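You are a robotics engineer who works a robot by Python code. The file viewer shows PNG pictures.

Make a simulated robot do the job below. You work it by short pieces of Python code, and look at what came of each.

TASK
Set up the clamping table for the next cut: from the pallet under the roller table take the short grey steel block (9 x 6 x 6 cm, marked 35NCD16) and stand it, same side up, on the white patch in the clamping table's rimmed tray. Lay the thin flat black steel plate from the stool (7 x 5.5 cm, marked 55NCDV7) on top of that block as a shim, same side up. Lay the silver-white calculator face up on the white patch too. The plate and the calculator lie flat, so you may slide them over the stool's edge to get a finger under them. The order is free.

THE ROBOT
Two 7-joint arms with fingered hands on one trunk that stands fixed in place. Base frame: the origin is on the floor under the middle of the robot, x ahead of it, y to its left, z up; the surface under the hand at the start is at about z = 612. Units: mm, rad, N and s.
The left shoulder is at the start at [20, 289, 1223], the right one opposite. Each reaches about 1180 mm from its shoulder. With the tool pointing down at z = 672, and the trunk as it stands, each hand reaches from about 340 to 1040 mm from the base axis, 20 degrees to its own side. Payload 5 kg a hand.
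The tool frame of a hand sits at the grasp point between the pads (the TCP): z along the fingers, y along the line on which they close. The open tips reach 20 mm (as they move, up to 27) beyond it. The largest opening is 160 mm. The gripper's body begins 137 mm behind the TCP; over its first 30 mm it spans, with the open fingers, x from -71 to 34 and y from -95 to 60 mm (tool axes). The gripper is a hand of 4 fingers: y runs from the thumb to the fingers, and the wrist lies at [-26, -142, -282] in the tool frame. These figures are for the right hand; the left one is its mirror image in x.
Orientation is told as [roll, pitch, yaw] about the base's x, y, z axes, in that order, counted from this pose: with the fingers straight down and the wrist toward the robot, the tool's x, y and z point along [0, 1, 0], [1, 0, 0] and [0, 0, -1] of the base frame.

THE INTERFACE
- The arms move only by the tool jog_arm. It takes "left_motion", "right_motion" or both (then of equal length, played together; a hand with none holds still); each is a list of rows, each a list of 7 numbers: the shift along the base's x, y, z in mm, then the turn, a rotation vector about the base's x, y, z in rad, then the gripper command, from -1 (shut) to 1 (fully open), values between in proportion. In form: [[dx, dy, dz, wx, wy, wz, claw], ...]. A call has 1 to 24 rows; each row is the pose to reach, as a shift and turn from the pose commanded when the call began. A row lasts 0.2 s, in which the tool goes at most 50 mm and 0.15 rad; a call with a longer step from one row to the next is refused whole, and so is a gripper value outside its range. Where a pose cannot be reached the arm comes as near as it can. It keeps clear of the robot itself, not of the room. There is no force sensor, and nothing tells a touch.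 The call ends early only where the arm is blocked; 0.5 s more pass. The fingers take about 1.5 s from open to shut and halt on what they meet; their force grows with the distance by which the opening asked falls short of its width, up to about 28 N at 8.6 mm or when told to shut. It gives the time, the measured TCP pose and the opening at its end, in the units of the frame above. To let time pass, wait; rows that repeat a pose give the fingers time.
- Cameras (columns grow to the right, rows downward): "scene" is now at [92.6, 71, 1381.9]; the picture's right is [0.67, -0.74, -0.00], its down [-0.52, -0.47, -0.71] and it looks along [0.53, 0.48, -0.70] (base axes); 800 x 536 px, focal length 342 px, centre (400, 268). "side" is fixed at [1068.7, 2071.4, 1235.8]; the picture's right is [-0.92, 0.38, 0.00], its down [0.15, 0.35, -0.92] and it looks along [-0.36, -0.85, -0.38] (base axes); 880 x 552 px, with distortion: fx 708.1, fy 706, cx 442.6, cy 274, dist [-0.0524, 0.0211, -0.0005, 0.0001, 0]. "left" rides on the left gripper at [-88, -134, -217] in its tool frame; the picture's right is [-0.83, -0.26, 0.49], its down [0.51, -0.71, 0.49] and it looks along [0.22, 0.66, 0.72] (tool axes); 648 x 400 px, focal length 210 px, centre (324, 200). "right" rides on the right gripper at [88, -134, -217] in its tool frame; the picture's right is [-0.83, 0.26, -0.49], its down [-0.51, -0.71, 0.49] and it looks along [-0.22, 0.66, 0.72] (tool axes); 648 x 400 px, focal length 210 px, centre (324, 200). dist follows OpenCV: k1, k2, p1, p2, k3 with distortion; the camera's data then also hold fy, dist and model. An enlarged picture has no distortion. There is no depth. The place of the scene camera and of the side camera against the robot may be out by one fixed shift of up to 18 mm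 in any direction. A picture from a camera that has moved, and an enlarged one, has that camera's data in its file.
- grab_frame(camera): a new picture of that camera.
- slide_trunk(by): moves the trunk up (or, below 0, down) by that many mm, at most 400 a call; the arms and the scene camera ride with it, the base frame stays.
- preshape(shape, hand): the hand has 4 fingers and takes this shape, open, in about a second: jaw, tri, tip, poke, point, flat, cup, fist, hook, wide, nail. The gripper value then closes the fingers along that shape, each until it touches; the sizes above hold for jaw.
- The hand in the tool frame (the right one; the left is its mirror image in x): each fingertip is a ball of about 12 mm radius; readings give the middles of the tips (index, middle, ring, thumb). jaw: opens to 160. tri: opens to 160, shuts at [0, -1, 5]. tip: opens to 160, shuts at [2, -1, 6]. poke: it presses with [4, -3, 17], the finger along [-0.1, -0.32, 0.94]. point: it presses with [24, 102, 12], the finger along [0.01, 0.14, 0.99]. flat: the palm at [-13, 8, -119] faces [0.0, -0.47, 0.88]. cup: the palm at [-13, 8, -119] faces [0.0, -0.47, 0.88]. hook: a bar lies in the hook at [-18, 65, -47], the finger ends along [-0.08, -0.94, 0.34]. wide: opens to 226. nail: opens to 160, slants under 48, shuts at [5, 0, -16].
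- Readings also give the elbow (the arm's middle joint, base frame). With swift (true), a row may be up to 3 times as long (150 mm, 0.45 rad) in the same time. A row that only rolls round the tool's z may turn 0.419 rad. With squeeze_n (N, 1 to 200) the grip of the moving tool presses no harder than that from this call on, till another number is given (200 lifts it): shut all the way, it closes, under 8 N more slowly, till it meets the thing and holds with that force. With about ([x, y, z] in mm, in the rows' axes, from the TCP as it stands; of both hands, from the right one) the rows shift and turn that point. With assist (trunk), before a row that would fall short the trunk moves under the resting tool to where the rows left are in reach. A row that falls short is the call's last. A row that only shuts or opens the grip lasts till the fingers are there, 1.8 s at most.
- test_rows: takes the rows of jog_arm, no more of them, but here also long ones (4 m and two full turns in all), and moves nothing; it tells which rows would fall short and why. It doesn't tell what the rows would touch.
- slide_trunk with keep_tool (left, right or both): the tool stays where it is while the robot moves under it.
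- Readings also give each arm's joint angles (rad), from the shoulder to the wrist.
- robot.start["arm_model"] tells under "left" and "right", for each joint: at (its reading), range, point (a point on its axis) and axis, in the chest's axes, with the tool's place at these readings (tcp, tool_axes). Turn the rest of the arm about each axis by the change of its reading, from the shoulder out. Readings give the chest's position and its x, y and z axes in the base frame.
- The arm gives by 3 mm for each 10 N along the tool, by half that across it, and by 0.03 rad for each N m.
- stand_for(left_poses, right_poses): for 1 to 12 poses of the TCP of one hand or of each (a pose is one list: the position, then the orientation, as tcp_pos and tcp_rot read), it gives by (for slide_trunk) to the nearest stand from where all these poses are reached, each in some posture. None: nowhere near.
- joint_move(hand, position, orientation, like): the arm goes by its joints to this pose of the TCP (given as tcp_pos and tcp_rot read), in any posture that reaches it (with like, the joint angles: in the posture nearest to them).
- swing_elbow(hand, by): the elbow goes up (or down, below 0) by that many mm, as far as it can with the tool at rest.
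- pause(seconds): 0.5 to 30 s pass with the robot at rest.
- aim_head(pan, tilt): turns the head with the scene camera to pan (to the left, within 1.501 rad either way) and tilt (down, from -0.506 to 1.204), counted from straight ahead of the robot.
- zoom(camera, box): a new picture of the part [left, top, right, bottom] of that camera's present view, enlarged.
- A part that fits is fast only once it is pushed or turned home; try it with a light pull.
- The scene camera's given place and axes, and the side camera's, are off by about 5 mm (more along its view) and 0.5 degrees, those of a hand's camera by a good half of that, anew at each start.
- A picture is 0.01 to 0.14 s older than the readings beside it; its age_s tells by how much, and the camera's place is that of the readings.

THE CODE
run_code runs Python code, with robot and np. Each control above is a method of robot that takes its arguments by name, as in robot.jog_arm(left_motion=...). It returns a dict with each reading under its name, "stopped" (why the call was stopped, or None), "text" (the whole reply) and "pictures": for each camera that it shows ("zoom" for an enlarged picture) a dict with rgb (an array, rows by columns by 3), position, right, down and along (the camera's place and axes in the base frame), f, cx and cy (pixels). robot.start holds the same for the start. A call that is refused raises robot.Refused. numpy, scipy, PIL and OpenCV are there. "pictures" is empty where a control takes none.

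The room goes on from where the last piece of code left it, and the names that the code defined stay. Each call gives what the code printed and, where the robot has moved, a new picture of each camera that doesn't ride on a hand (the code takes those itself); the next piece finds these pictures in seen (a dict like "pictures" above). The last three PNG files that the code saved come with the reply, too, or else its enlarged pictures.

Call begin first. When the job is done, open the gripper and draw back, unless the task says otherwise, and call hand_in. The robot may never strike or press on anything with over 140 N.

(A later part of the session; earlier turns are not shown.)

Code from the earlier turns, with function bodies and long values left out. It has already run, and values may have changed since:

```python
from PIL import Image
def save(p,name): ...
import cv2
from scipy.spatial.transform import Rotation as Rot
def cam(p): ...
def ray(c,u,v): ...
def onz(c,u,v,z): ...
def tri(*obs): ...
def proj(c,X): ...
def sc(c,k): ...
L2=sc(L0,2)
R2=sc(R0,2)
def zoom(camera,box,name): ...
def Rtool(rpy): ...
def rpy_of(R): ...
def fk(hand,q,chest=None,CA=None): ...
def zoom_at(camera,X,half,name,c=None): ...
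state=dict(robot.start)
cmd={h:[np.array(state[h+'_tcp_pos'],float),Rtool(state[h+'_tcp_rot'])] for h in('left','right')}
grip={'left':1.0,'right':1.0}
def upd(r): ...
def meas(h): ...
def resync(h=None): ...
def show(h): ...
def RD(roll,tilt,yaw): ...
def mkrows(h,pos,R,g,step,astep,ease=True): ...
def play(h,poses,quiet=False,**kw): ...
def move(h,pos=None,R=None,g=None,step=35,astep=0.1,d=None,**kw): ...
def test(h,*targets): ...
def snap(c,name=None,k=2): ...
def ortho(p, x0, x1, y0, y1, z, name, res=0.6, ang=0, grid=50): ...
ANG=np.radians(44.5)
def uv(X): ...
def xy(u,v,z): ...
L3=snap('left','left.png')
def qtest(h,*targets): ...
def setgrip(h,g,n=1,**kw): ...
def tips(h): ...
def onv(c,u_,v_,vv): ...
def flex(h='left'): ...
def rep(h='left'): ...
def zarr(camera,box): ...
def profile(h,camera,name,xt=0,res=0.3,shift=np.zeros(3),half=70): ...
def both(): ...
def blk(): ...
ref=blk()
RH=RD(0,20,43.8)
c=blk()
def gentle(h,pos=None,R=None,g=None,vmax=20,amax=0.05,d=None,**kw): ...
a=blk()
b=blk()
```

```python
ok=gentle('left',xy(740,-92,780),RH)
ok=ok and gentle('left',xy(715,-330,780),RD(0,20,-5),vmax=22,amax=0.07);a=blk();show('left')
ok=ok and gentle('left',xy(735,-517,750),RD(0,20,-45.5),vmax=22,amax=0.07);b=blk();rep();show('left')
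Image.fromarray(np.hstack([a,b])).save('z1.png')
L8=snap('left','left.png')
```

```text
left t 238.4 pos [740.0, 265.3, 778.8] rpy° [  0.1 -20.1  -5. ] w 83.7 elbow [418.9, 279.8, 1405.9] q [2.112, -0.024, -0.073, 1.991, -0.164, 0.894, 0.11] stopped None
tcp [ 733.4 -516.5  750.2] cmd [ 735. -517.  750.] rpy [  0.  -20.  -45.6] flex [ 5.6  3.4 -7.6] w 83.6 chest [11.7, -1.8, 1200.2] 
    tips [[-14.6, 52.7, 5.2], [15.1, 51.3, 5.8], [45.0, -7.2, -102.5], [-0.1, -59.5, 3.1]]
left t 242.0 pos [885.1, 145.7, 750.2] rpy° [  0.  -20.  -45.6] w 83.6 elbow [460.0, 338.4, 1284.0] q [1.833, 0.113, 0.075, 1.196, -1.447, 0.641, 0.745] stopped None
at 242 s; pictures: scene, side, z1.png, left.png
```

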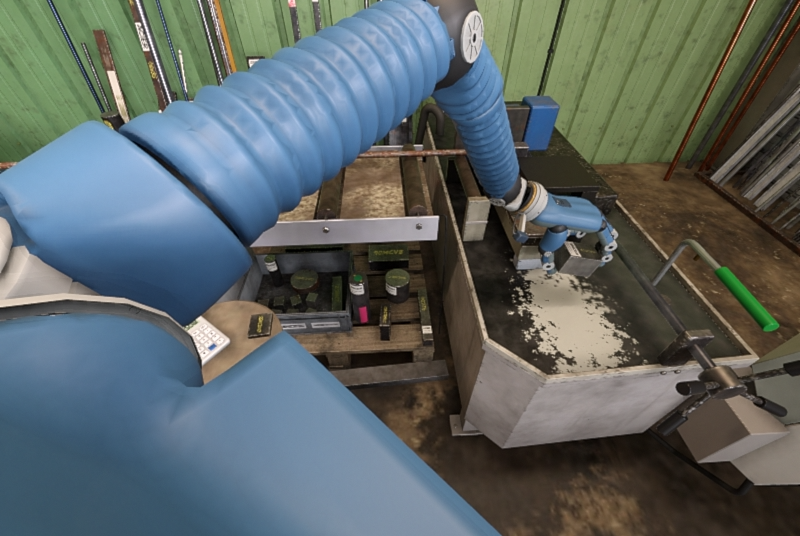

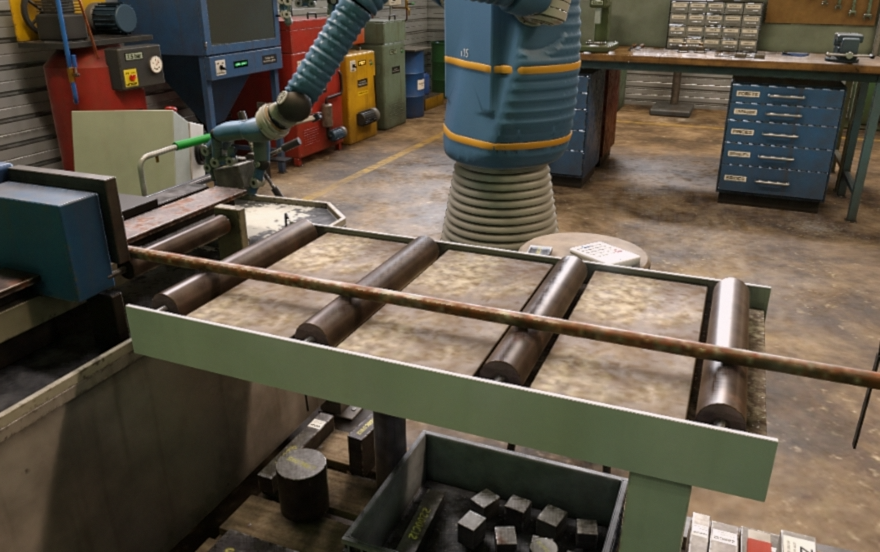

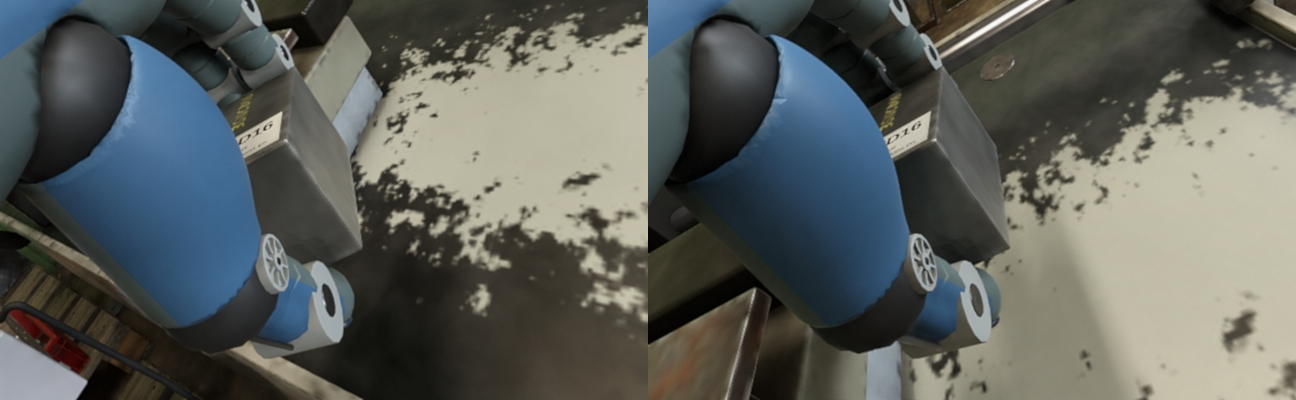

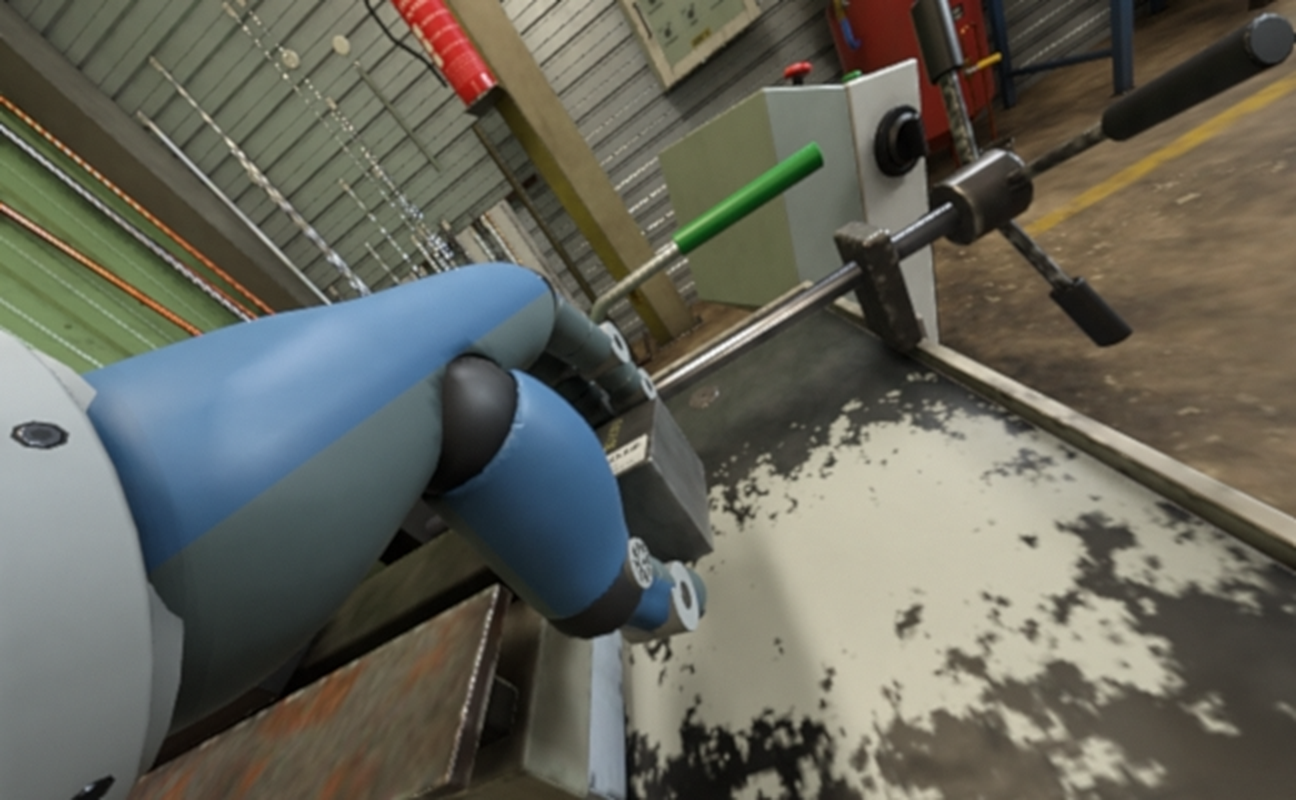

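```python
pL=robot.grab_frame(camera='left')['pictures']['left']
ortho(pL,450,900,-700,-330,612,'o1.png',res=0.6,ang=ANG)
ZG=zoom('scene',[520,200,640,300],'z2.png')
print('spot',uv(tri((L8,909,620),(R2,459,451))[0]))
for nm,o in {'dark spot':[(L8,909,620),(R2,530,487)],'vise top L':[(L8,462,790),(R2,483,236),(L3,1040,247)],'vise top R':[(L8,497,585),(R2,572,241),(L3,1155,173)],'foot L':[(L8,627,797),(R2,481,321),(L3,1052,337)],'drain':[(L8,706,397),(L2,1034,47)]}.items():
    X,e=tri(*o);print(nm,uv(X),e)
```

```text
spot [ 629.4 -345.4  785.9]
dark spot [ 631.7 -442.9  603.1] [19.3 19.3]
vise top L [ 806.4 -384.8  778. ] [2.  3.7 2.1]
vise top R [ 821.9 -481.7  772.2] [3.9 2.2 2.6]
foot L [ 831.  -419.6  629.5] [3.  1.6 3.1]
drain [ 697.5 -756.2  639.3] [0. 0.]
at 242 s; pictures: o1.png, z2.png
```

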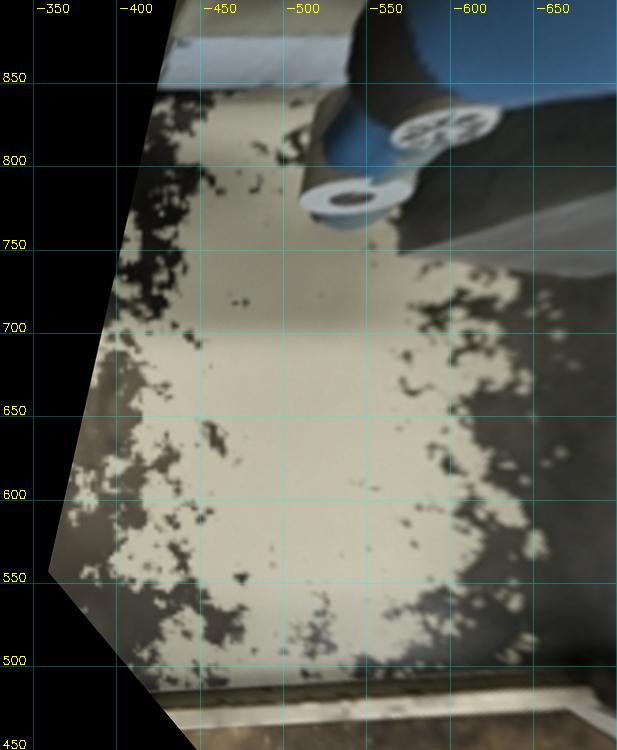

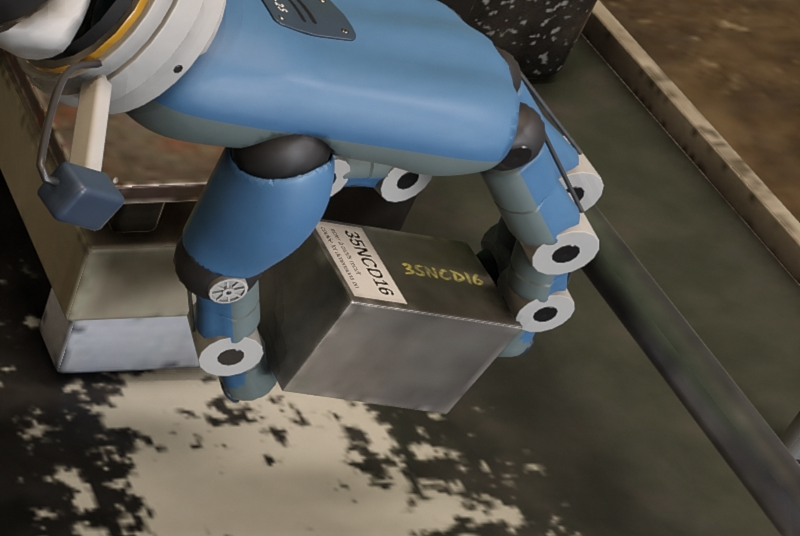

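```python
pr=robot.start['pictures']['right']
Image.fromarray(pr['rgb'][90:180,215:345]).resize((1040,720),Image.LANCZOS).save('z1.png')
V1=zoom('left',[130,230,350,400],'z2.png')
for nm,o in {'dark bar top NL':[(R2,583,252),(L3,1183,153)],'dark bar top NR':[(R2,637,250),(L3,1280,100)],'body top NL':[(R2,490,267),(L3,1052,268)],'body top NR':[(R2,610,271),(L3,1237,171)],'plate NL':[(R2,483,236),(L3,1040,244)],'plate NR':[(R2,572,241),(L3,1157,174)]}.items():
    X,e=tri(*o);print(nm,uv(X),e)
for p in [(497,585),(462,790)]: print(uv(onz(L8,*p,772)))
```

```text
dark bar top NL [ 803.6 -485.8  784. ] [5.3 5.3]
dark bar top NR [ 827.1 -576.3  766.4] [0.6 0.6]
body top NL [ 817.7 -405.9  733.6] [0.1 0.1]
body top NR [ 823.2 -553.4  728.6] [3.1 3.1]
plate NL [ 810.3 -388.2  776.3] [1.6 1.6]
plate NR [ 816.1 -479.7  775.8] [2. 2.]
[ 823.6 -478.   772. ]
[ 812.3 -385.6  772. ]
at 242 s; pictures: z1.png, z2.png
```

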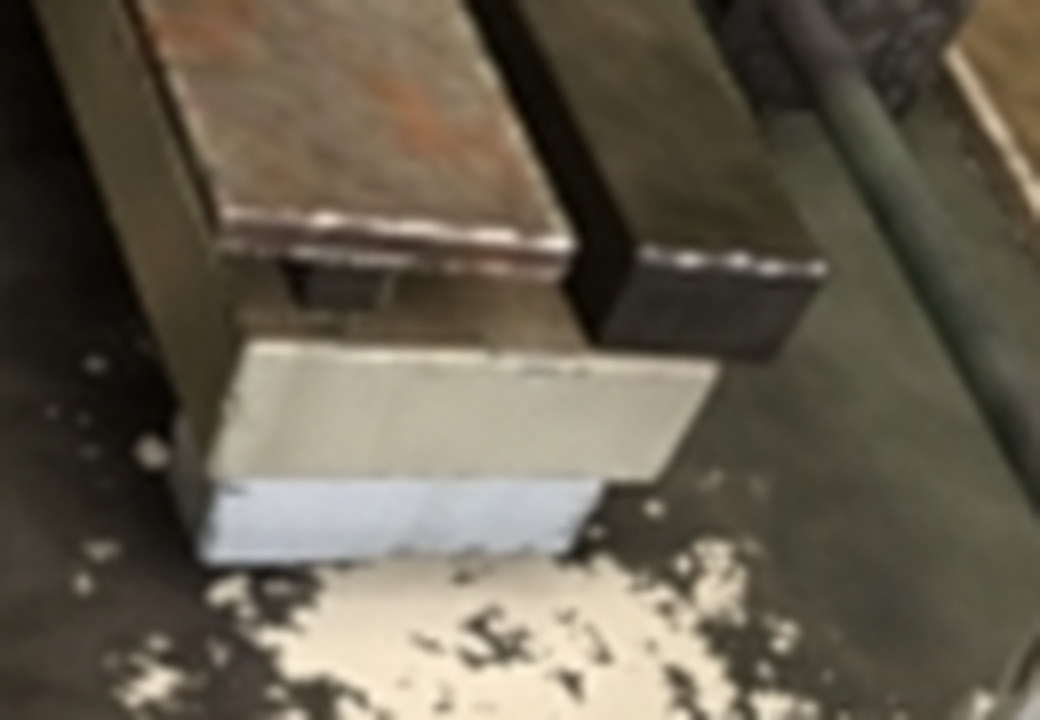

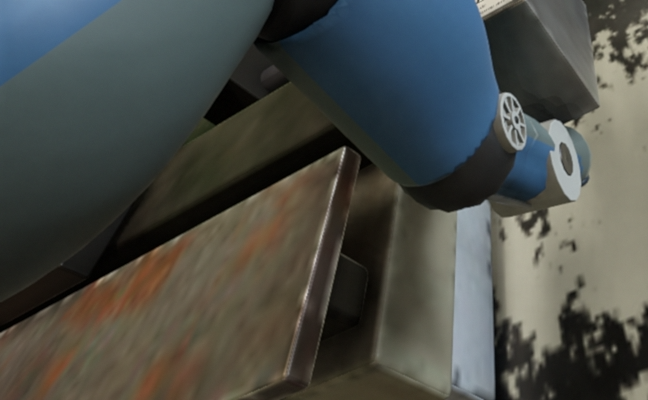

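```python
def plane(c,p1,p2):
    o,d1=ray(c,*p1);_,d2=ray(c,*p2);n=np.cross(d1,d2);n/=np.linalg.norm(n);return n,n@o
def line_at_u(pl,u):
    A=[p[0] for p in pl]+[xy(1,0,0)];b=[p[1] for p in pl]+[u]
    X=np.linalg.lstsq(np.array(A),np.array(b),rcond=None)[0];return uv(X)
pl=[plane(L8,(660,388),(850,273)),plane(R2,(632,185),(705,322)),plane(L2,(800,79),(1050,8))]
for u in (550,720,850): print(line_at_u(pl,u), line_at_u(pl[:2],u))
```

```text
[ 550.1 -693.4  710.2] [ 550.  -673.1  725.2]
[ 720.  -691.8  714. ] [ 720.  -684.5  719.5]
[ 850.  -690.6  717. ] [ 850.  -693.2  715.1]
at 242 s; pictures: none, as the robot has not moved
```

```python
RP=RD(0,11,-44)
ok=gentle('left',xy(718,-530,740),RP,amax=0.03)
ok=ok and gentle('left',xy(718,-530,690),RP,vmax=12);rep()
zoom('scene',[520,215,640,315],'z1.png')
ok=ok and gentle('left',xy(718,-530,658),RP,vmax=8);rep()
ZG=zoom('scene',[520,235,640,335],'z2.png')
L8=snap('left','left.png')
```

```text
tcp [ 716.8 -528.7  690.4] cmd [ 718. -530.  690.] rpy [ -0.2 -11.1 -44.1] flex [ 5.5  2.6 -9.3] w 83.6 chest [11.1, -2.9, 1202.0] 
    tips [[-14.6, 52.7, 5.2], [15.1, 51.3, 5.8], [45.0, -7.2, -102.5], [-0.1, -59.5, 3.1]]
tcp [ 716.5 -529.1  659. ] cmd [ 718. -530.  658.] rpy [ -0.2 -11.1 -44.1] flex [ 4.8  4.  -9.6] w 83.6 chest [11.2, -2.9, 1202.0] 
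    tips [[-14.6, 52.7, 5.2], [15.1, 51.3, 5.8], [45.0, -7.2, -102.5], [-0.1, -59.5, 3.1]]
at 248 s; pictures: scene, side, z1.png, z2.png, left.png
```

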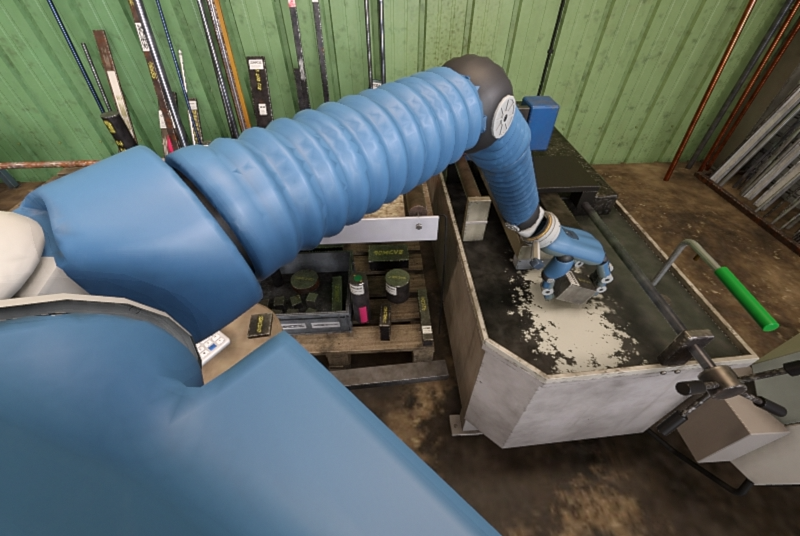

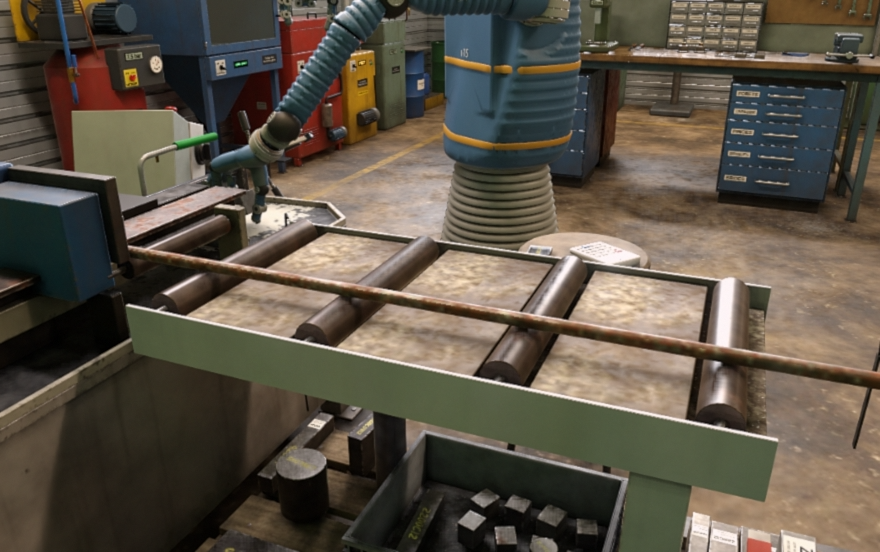

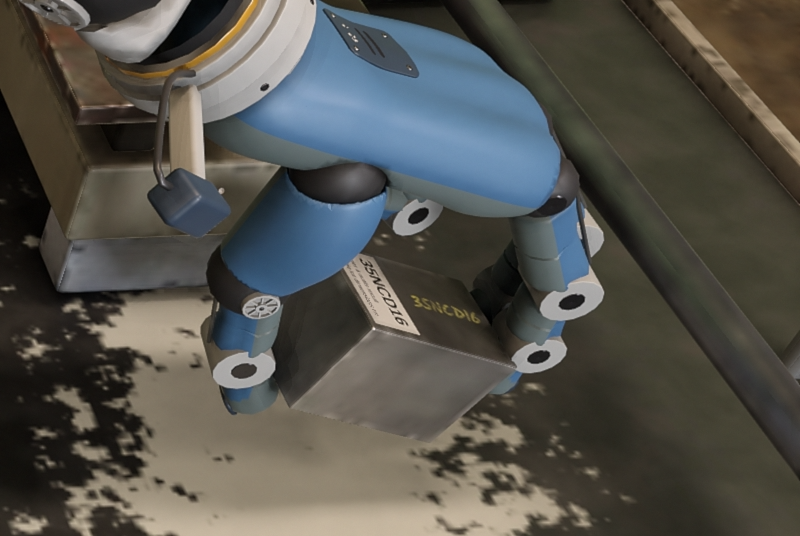

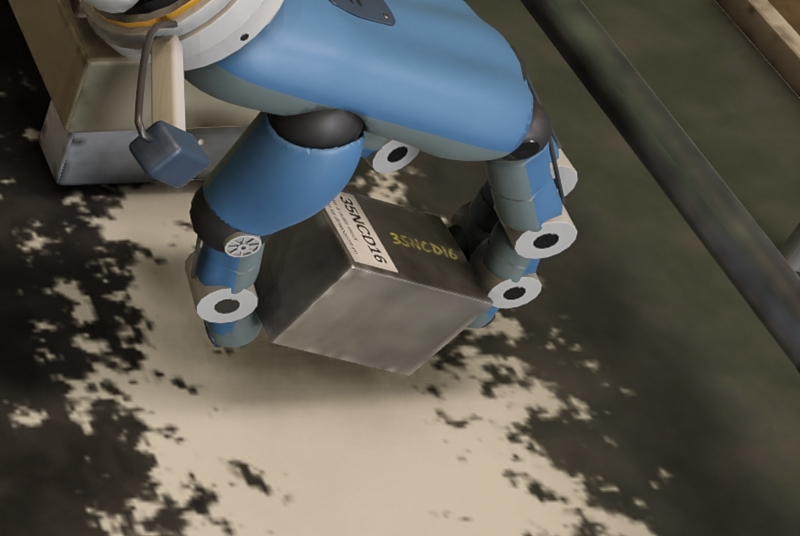

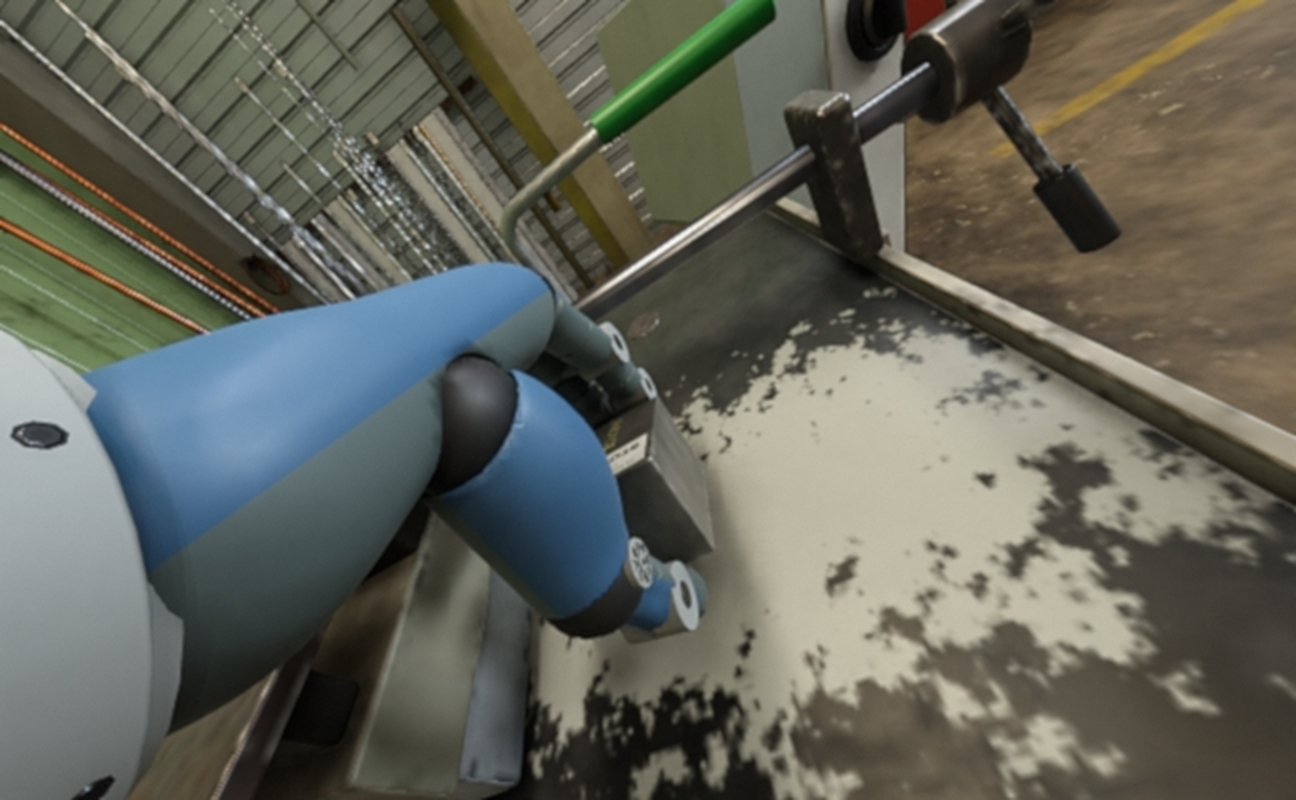

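```python
ims=[]
for z in [649,645,642,639]:
    gentle('left',xy(718,-530,z),RP,vmax=3);rep()
    ims.append(cv2.resize(zarr('scene',[530,260,620,320])['rgb'],(648,434)))
Image.fromarray(np.vstack([np.hstack(ims[:2]),np.hstack(ims[2:])])).save('z1.png')
```

```text
tcp [ 716.3 -529.5  650.3] cmd [ 718. -530.  649.] rpy [ -0.2 -11.1 -44.1] flex [ 5.3  2.4 -9.4] w 83.6 chest [11.2, -2.9, 1202.0] 
    tips [[-14.6, 52.7, 5.2], [15.1, 51.3, 5.8], [45.0, -7.2, -102.5], [-0.1, -59.5, 3.1]]
tcp [ 717.3 -527.8  645.8] cmd [ 718. -530.  645.] rpy [ -0.2 -11.1 -44.1] flex [ 4.6  4.1 -8.4] w 83.6 chest [11.2, -2.9, 1202.0] 
    tips [[-14.6, 52.7, 5.2], [15.1, 51.3, 5.8], [45.0, -7.2, -102.5], [-0.1, -59.5, 3.1]]
tcp [ 716.1 -528.8  643.7] cmd [ 718. -530.  642.] rpy [ -0.1 -10.7 -44.2] flex [ 4.7  4.  -9.9] w 83.6 chest [10.8, -2.9, 1202.1] 
    tips [[-14.6, 52.7, 5.2], [15.1, 51.3, 5.8], [45.0, -7.2, -102.5], [-0.1, -59.5, 3.1]]
tcp [ 716.6 -528.5  643.2] cmd [ 718. -530.  639.] rpy [ -0.3 -10.6 -44.1] flex [ 4.4  2.  -7.3] w 83.6 chest [10.2, -2.7, 1199.8] 
    tips [[-14.6, 52.7, 5.2], [15.1, 51.3, 5.8], [45.0, -7.2, -102.5], [-0.1, -59.5, 3.1]]
at 252 s; pictures: scene, side, z1.png
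```

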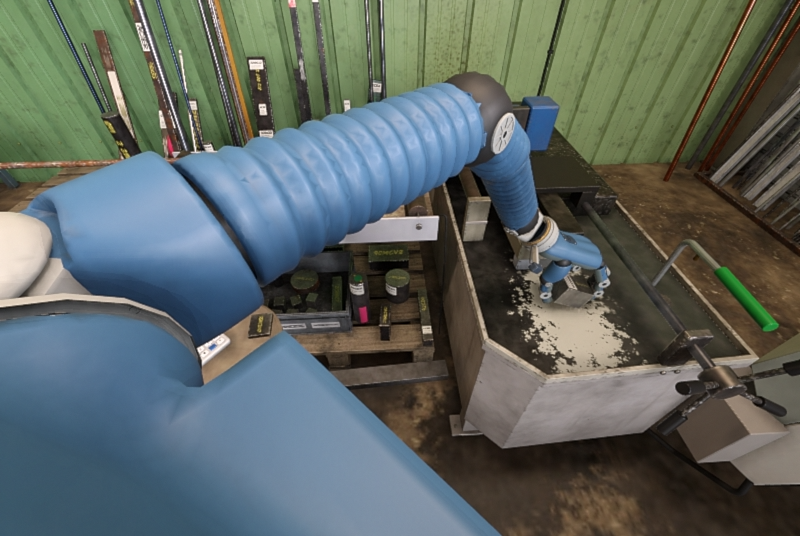

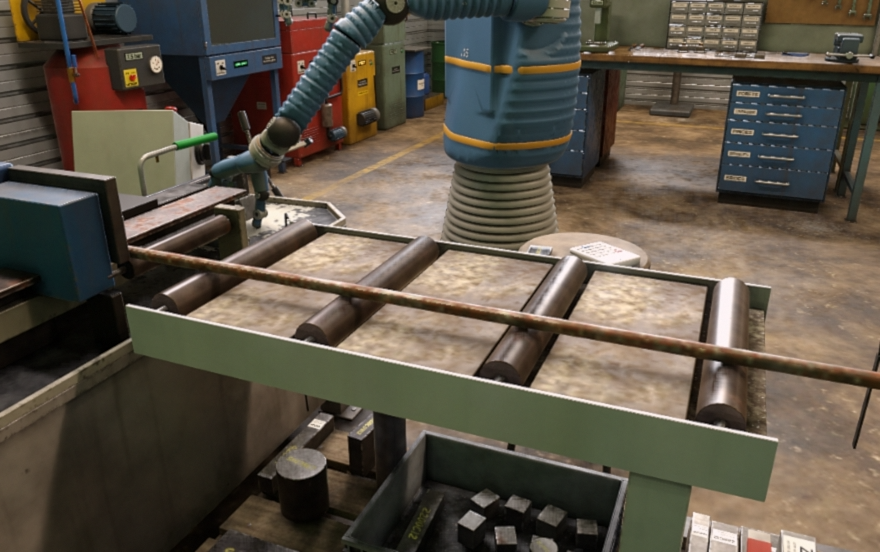

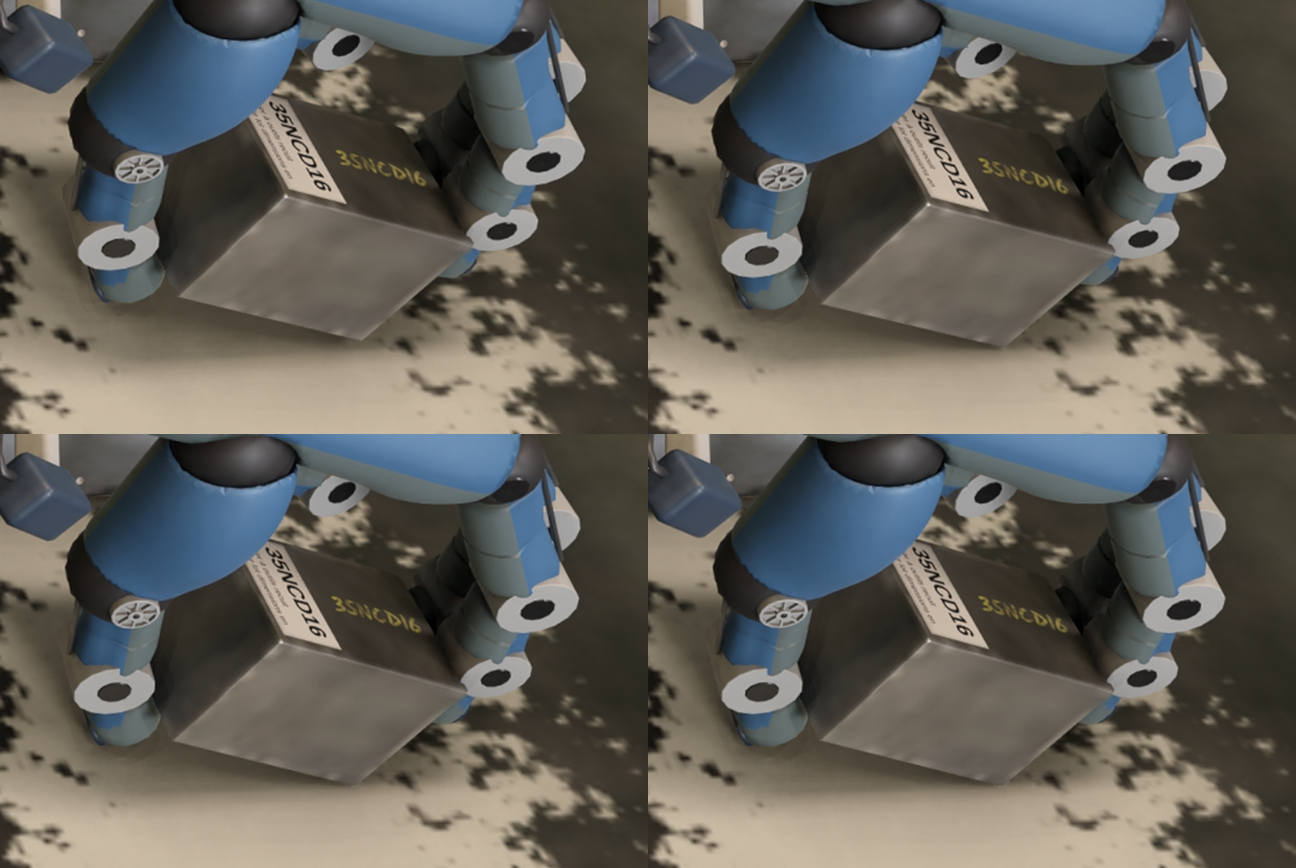

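```python
ims=[]
def sv(): ims.append(cv2.resize(zarr('scene',[530,260,620,320])['rgb'],(648,434)))
move('left',xy(718,-530,641),RP,quiet=True)
setgrip('left',-1,n=3,squeeze_n=10);rep();sv()
for g,dv,z in [(0.14,1,641.5),(0.19,3,642.5),(0.24,5,643)]:
    play('left',[(xy(718,-530+dv,z),RP,g)]*2,quiet=True);rep();sv()
Image.fromarray(np.vstack([np.hstack(ims[:2]),np.hstack(ims[2:])])).save('z1.png')
```

```text
g -1 w 86.1 [[-15.9, 54.9, 6.0], [15.0, 53.7, 7.3], [45.0, -7.2, -102.5], [-0.3, -60.2, 4.7]] None
tcp [ 717.9 -528.5  644.8] cmd [ 718. -530.  641.] rpy [ -0.4 -10.7 -44. ] flex [ 5.6  2.5 -5.5] w 86.1 chest [10.2, -2.8, 1199.8] 
    tips [[-15.9, 54.9, 6.0], [15.0, 53.7, 7.3], [45.0, -7.2, -102.5], [-0.3, -60.2, 4.7]]
tcp [ 718.  -528.7  645.3] cmd [ 718.  -529.   641.5] rpy [ -0.2 -11.1 -44.1] flex [ 5.1  2.1 -7.4] w 91.5 chest [8.2, -2.4, 1201.1] 
    tips [[-16.9, 57.0, 7.1], [15.6, 58.4, 7.0], [45.1, -10.1, -97.5], [0.4, -62.2, 3.3]]
tcp [ 716.5 -527.7  644. ] cmd [ 718.  -527.   642.5] rpy [ -0.2 -10.9 -44.2] flex [ 5.6  1.5 -8.5] w 93.0 chest [8.5, -2.3, 1201.1] 
    tips [[-16.5, 58.6, 6.8], [14.9, 60.1, 7.2], [44.9, -9.7, -95.9], [0.0, -60.7, 3.8]]
tcp [ 715.1 -525.7  645.4] cmd [ 718. -525.  643.] rpy [ -0.3 -10.8 -44.1] flex [ 5.2  2.1 -7.9] w 102.2 chest [8.3, -2.4, 1201.1] 
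    tips [[-15.1, 62.1, 6.2], [15.8, 61.9, 7.0], [45.0, -11.0, -86.2], [-1.1, -63.5, 5.3]]
at 257 s; pictures: scene, side, z1.png
```

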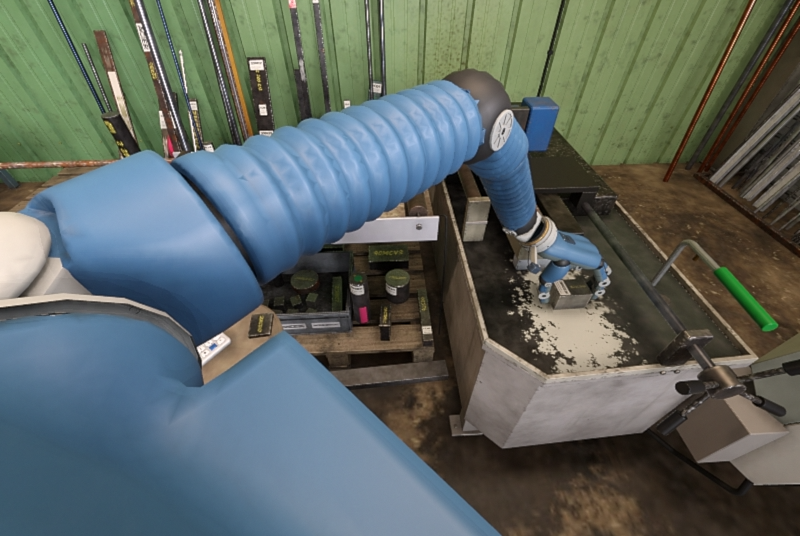

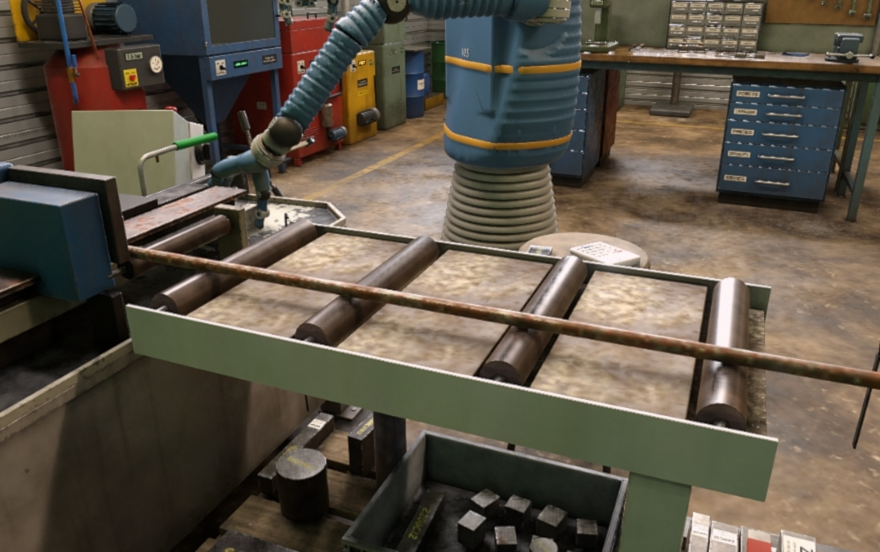

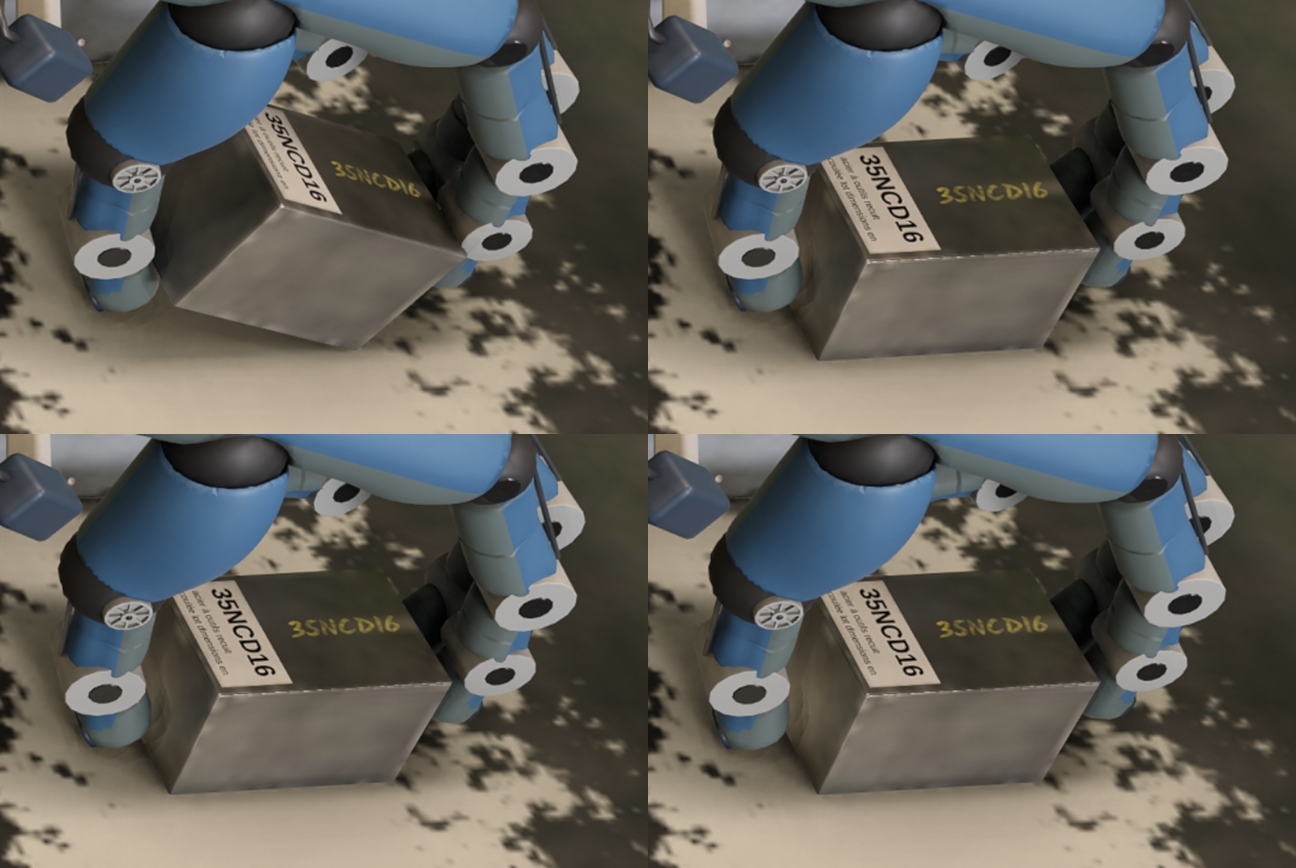

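```python
play('left',[(xy(718,-525,648),RP,0.4),(xy(718,-526,652),RP,0.55),(xy(718,-526,654),RP,0.55)],quiet=True,squeeze_n=200)
gentle('left',xy(716,-526,780),RP,vmax=20)
gentle('left',xy(735,-480,800),RP,vmax=20);show('left')
pL=robot.grab_frame(camera='left')['pictures']['left']
K1=zoom_at('left',xy(718,-512,650),90,'z1.png')
K2=zoom('scene',[530,260,620,320],'z2.png')
```

```text
left t 263.2 pos [859.0, 171.7, 801.0] rpy° [  0.  -11.2 -43.9] w 123.6 elbow [443.4, 308.7, 1352.2] q [1.988, 0.045, -0.028, 1.304, -1.604, 0.585, 0.995] stopped None
at 263 s; pictures: scene, side, z1.png, z2.png
```

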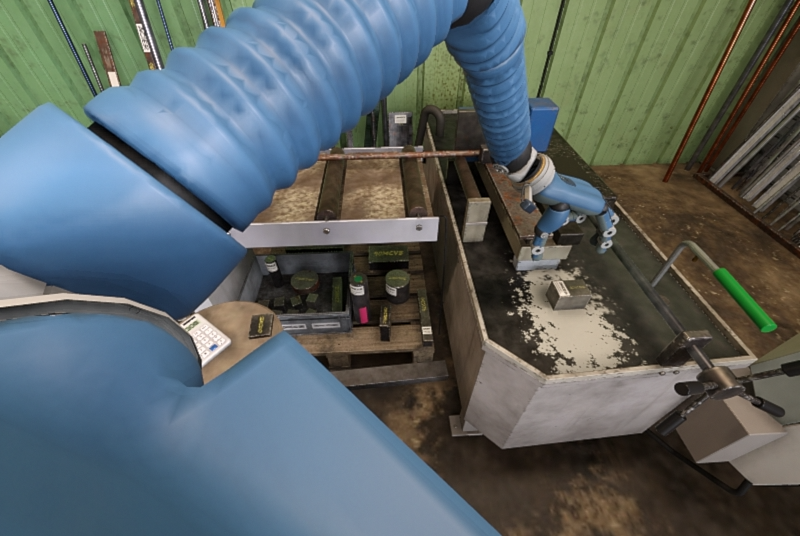

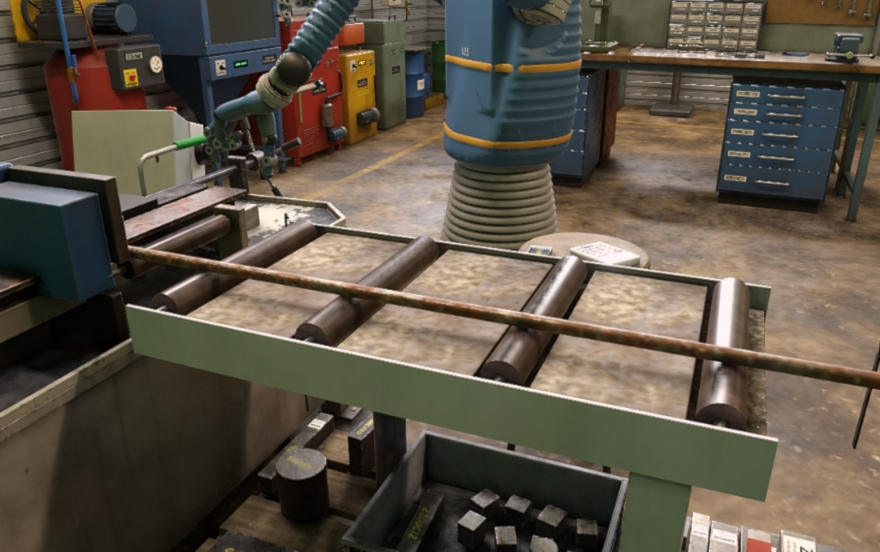

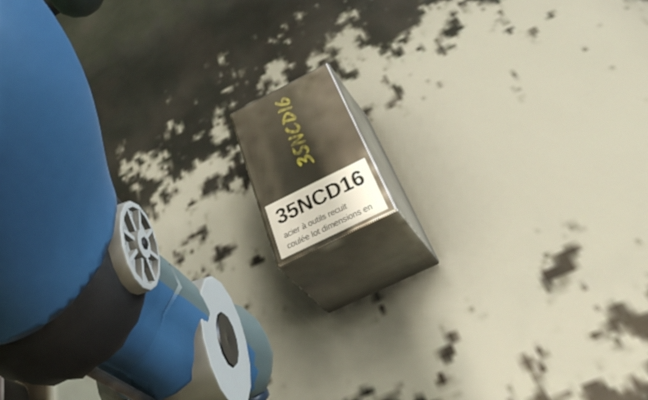

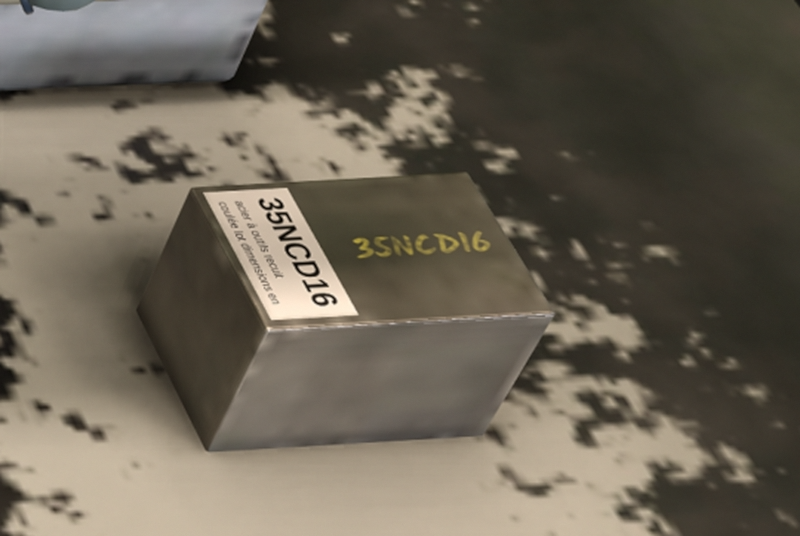

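```python
BT=np.array([onz(K1,*p,670) for p in [(231,116),(328,63),(397,209),(280,265)]]);print(np.array([uv(b) for b in BT]),uv(BT.mean(0)))
for p in [(439,262),(330,311)]: print(uv(onz(K1,*p,612)))
upd(robot.slide_trunk(by=80));resync()
print(qtest('left',([650,450,880],RD(0,10,20)),([400,680,860],RD(0,0,65)),([170,720,820],RD(0,-10,90))))
move('left',[650,450,880],RD(0,10,20),g=1.0,step=40,astep=0.12)
move('left',[400,680,860],RD(0,0,65),step=40,astep=0.12)
move('left',[170,720,820],RD(0,-10,90),step=40,astep=0.12)
L9=snap('left','left.png')
```

```text
[[ 745.9 -568.2  670. ]
 [ 686.  -570.4  670. ]
 [ 684.3 -481.7  670. ]
 [ 742.9 -480.1  670. ]] [ 714.8 -525.1  670. ]
[ 684.1 -480.4  612. ]
[ 743.  -479.1  612. ]
every row is in reach
left t 268.4 pos [649.7, 449.4, 880.3] rpy° [  0.  -10.3  19.9] w 151.1 elbow [400.3, 273.1, 1522.1] q [2.204, -0.068, -0.353, 2.142, -0.131, 0.717, 0.463] stopped None
left t 271.2 pos [397.3, 678.0, 859.6] rpy° [-0.3  0.1 64.7] w 151.1 elbow [363.7, 433.7, 1534.7] q [2.257, 0.279, -0.66, 2.288, -0.009, 0.576, 0.609] stopped None
left t 274.0 pos [170.5, 717.5, 820.7] rpy° [-0.1  9.7 90.1] w 151.1 elbow [262.9, 587.0, 1520.8] q [2.398, 0.66, -0.969, 2.367, -0.124, 0.564, 0.677] stopped None
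at 274 s; pictures: scene, side, left.png
```

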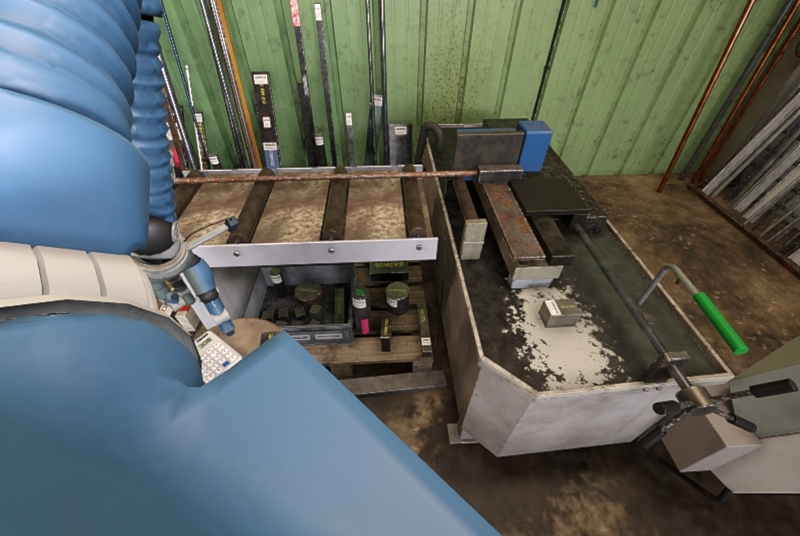

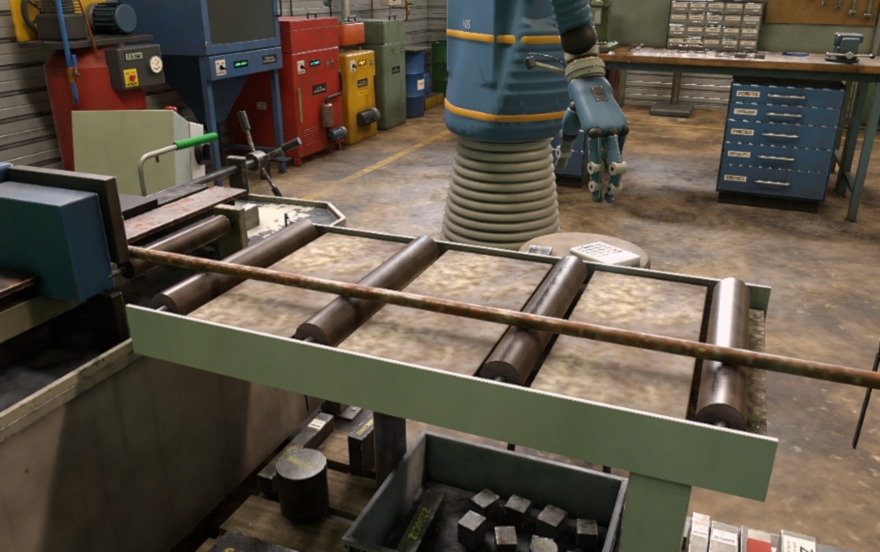

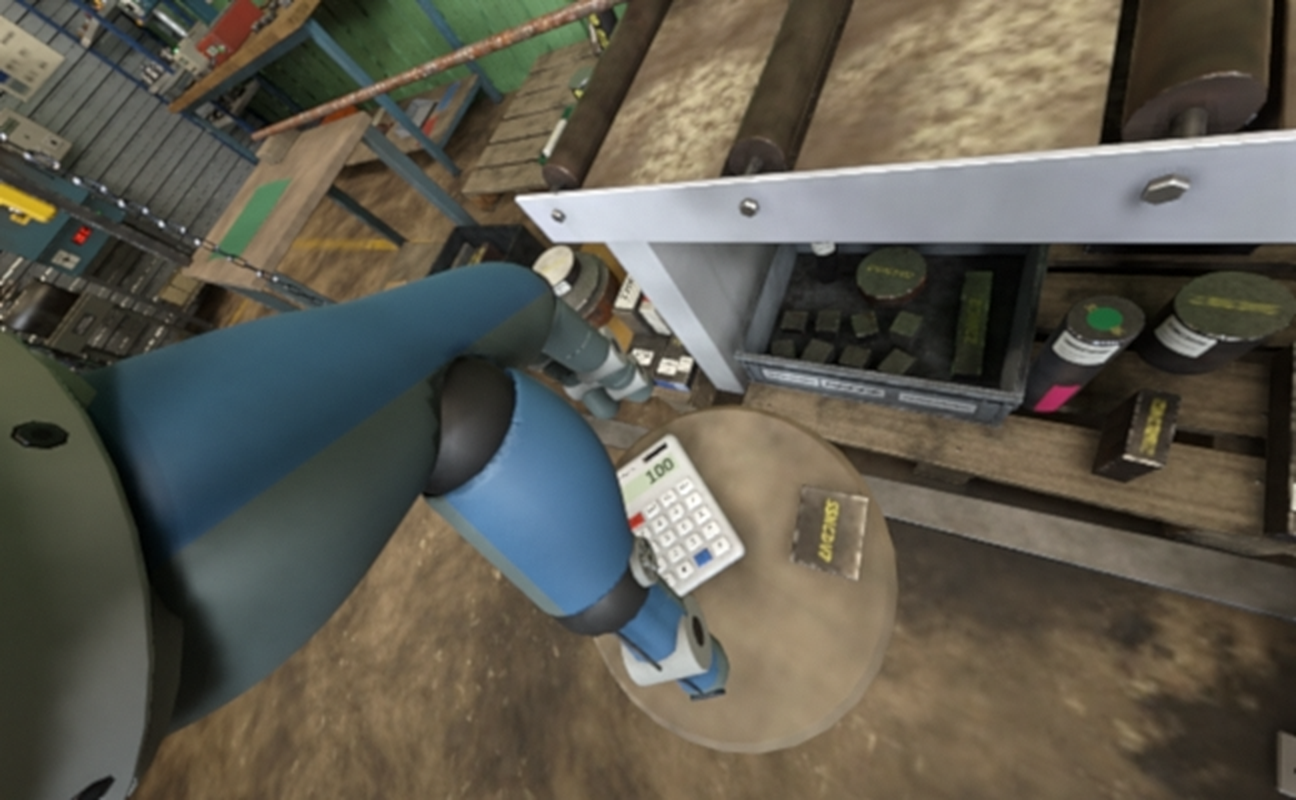

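```python
PLc=np.array([245,695,628.]);CAc=np.array([115,765,632.])
P1=zoom_at('left',PLc,54,'z1.png')
move('left',[50,700,800],RD(0,-5,95),quiet=True)
P2=zoom_at('left',PLc,54,'z2.png')
C2=zoom_at('left',CAc,85,'z3.png')
```

```text
at 278 s; pictures: scene, side, z1.png, z2.png, z3.png
```

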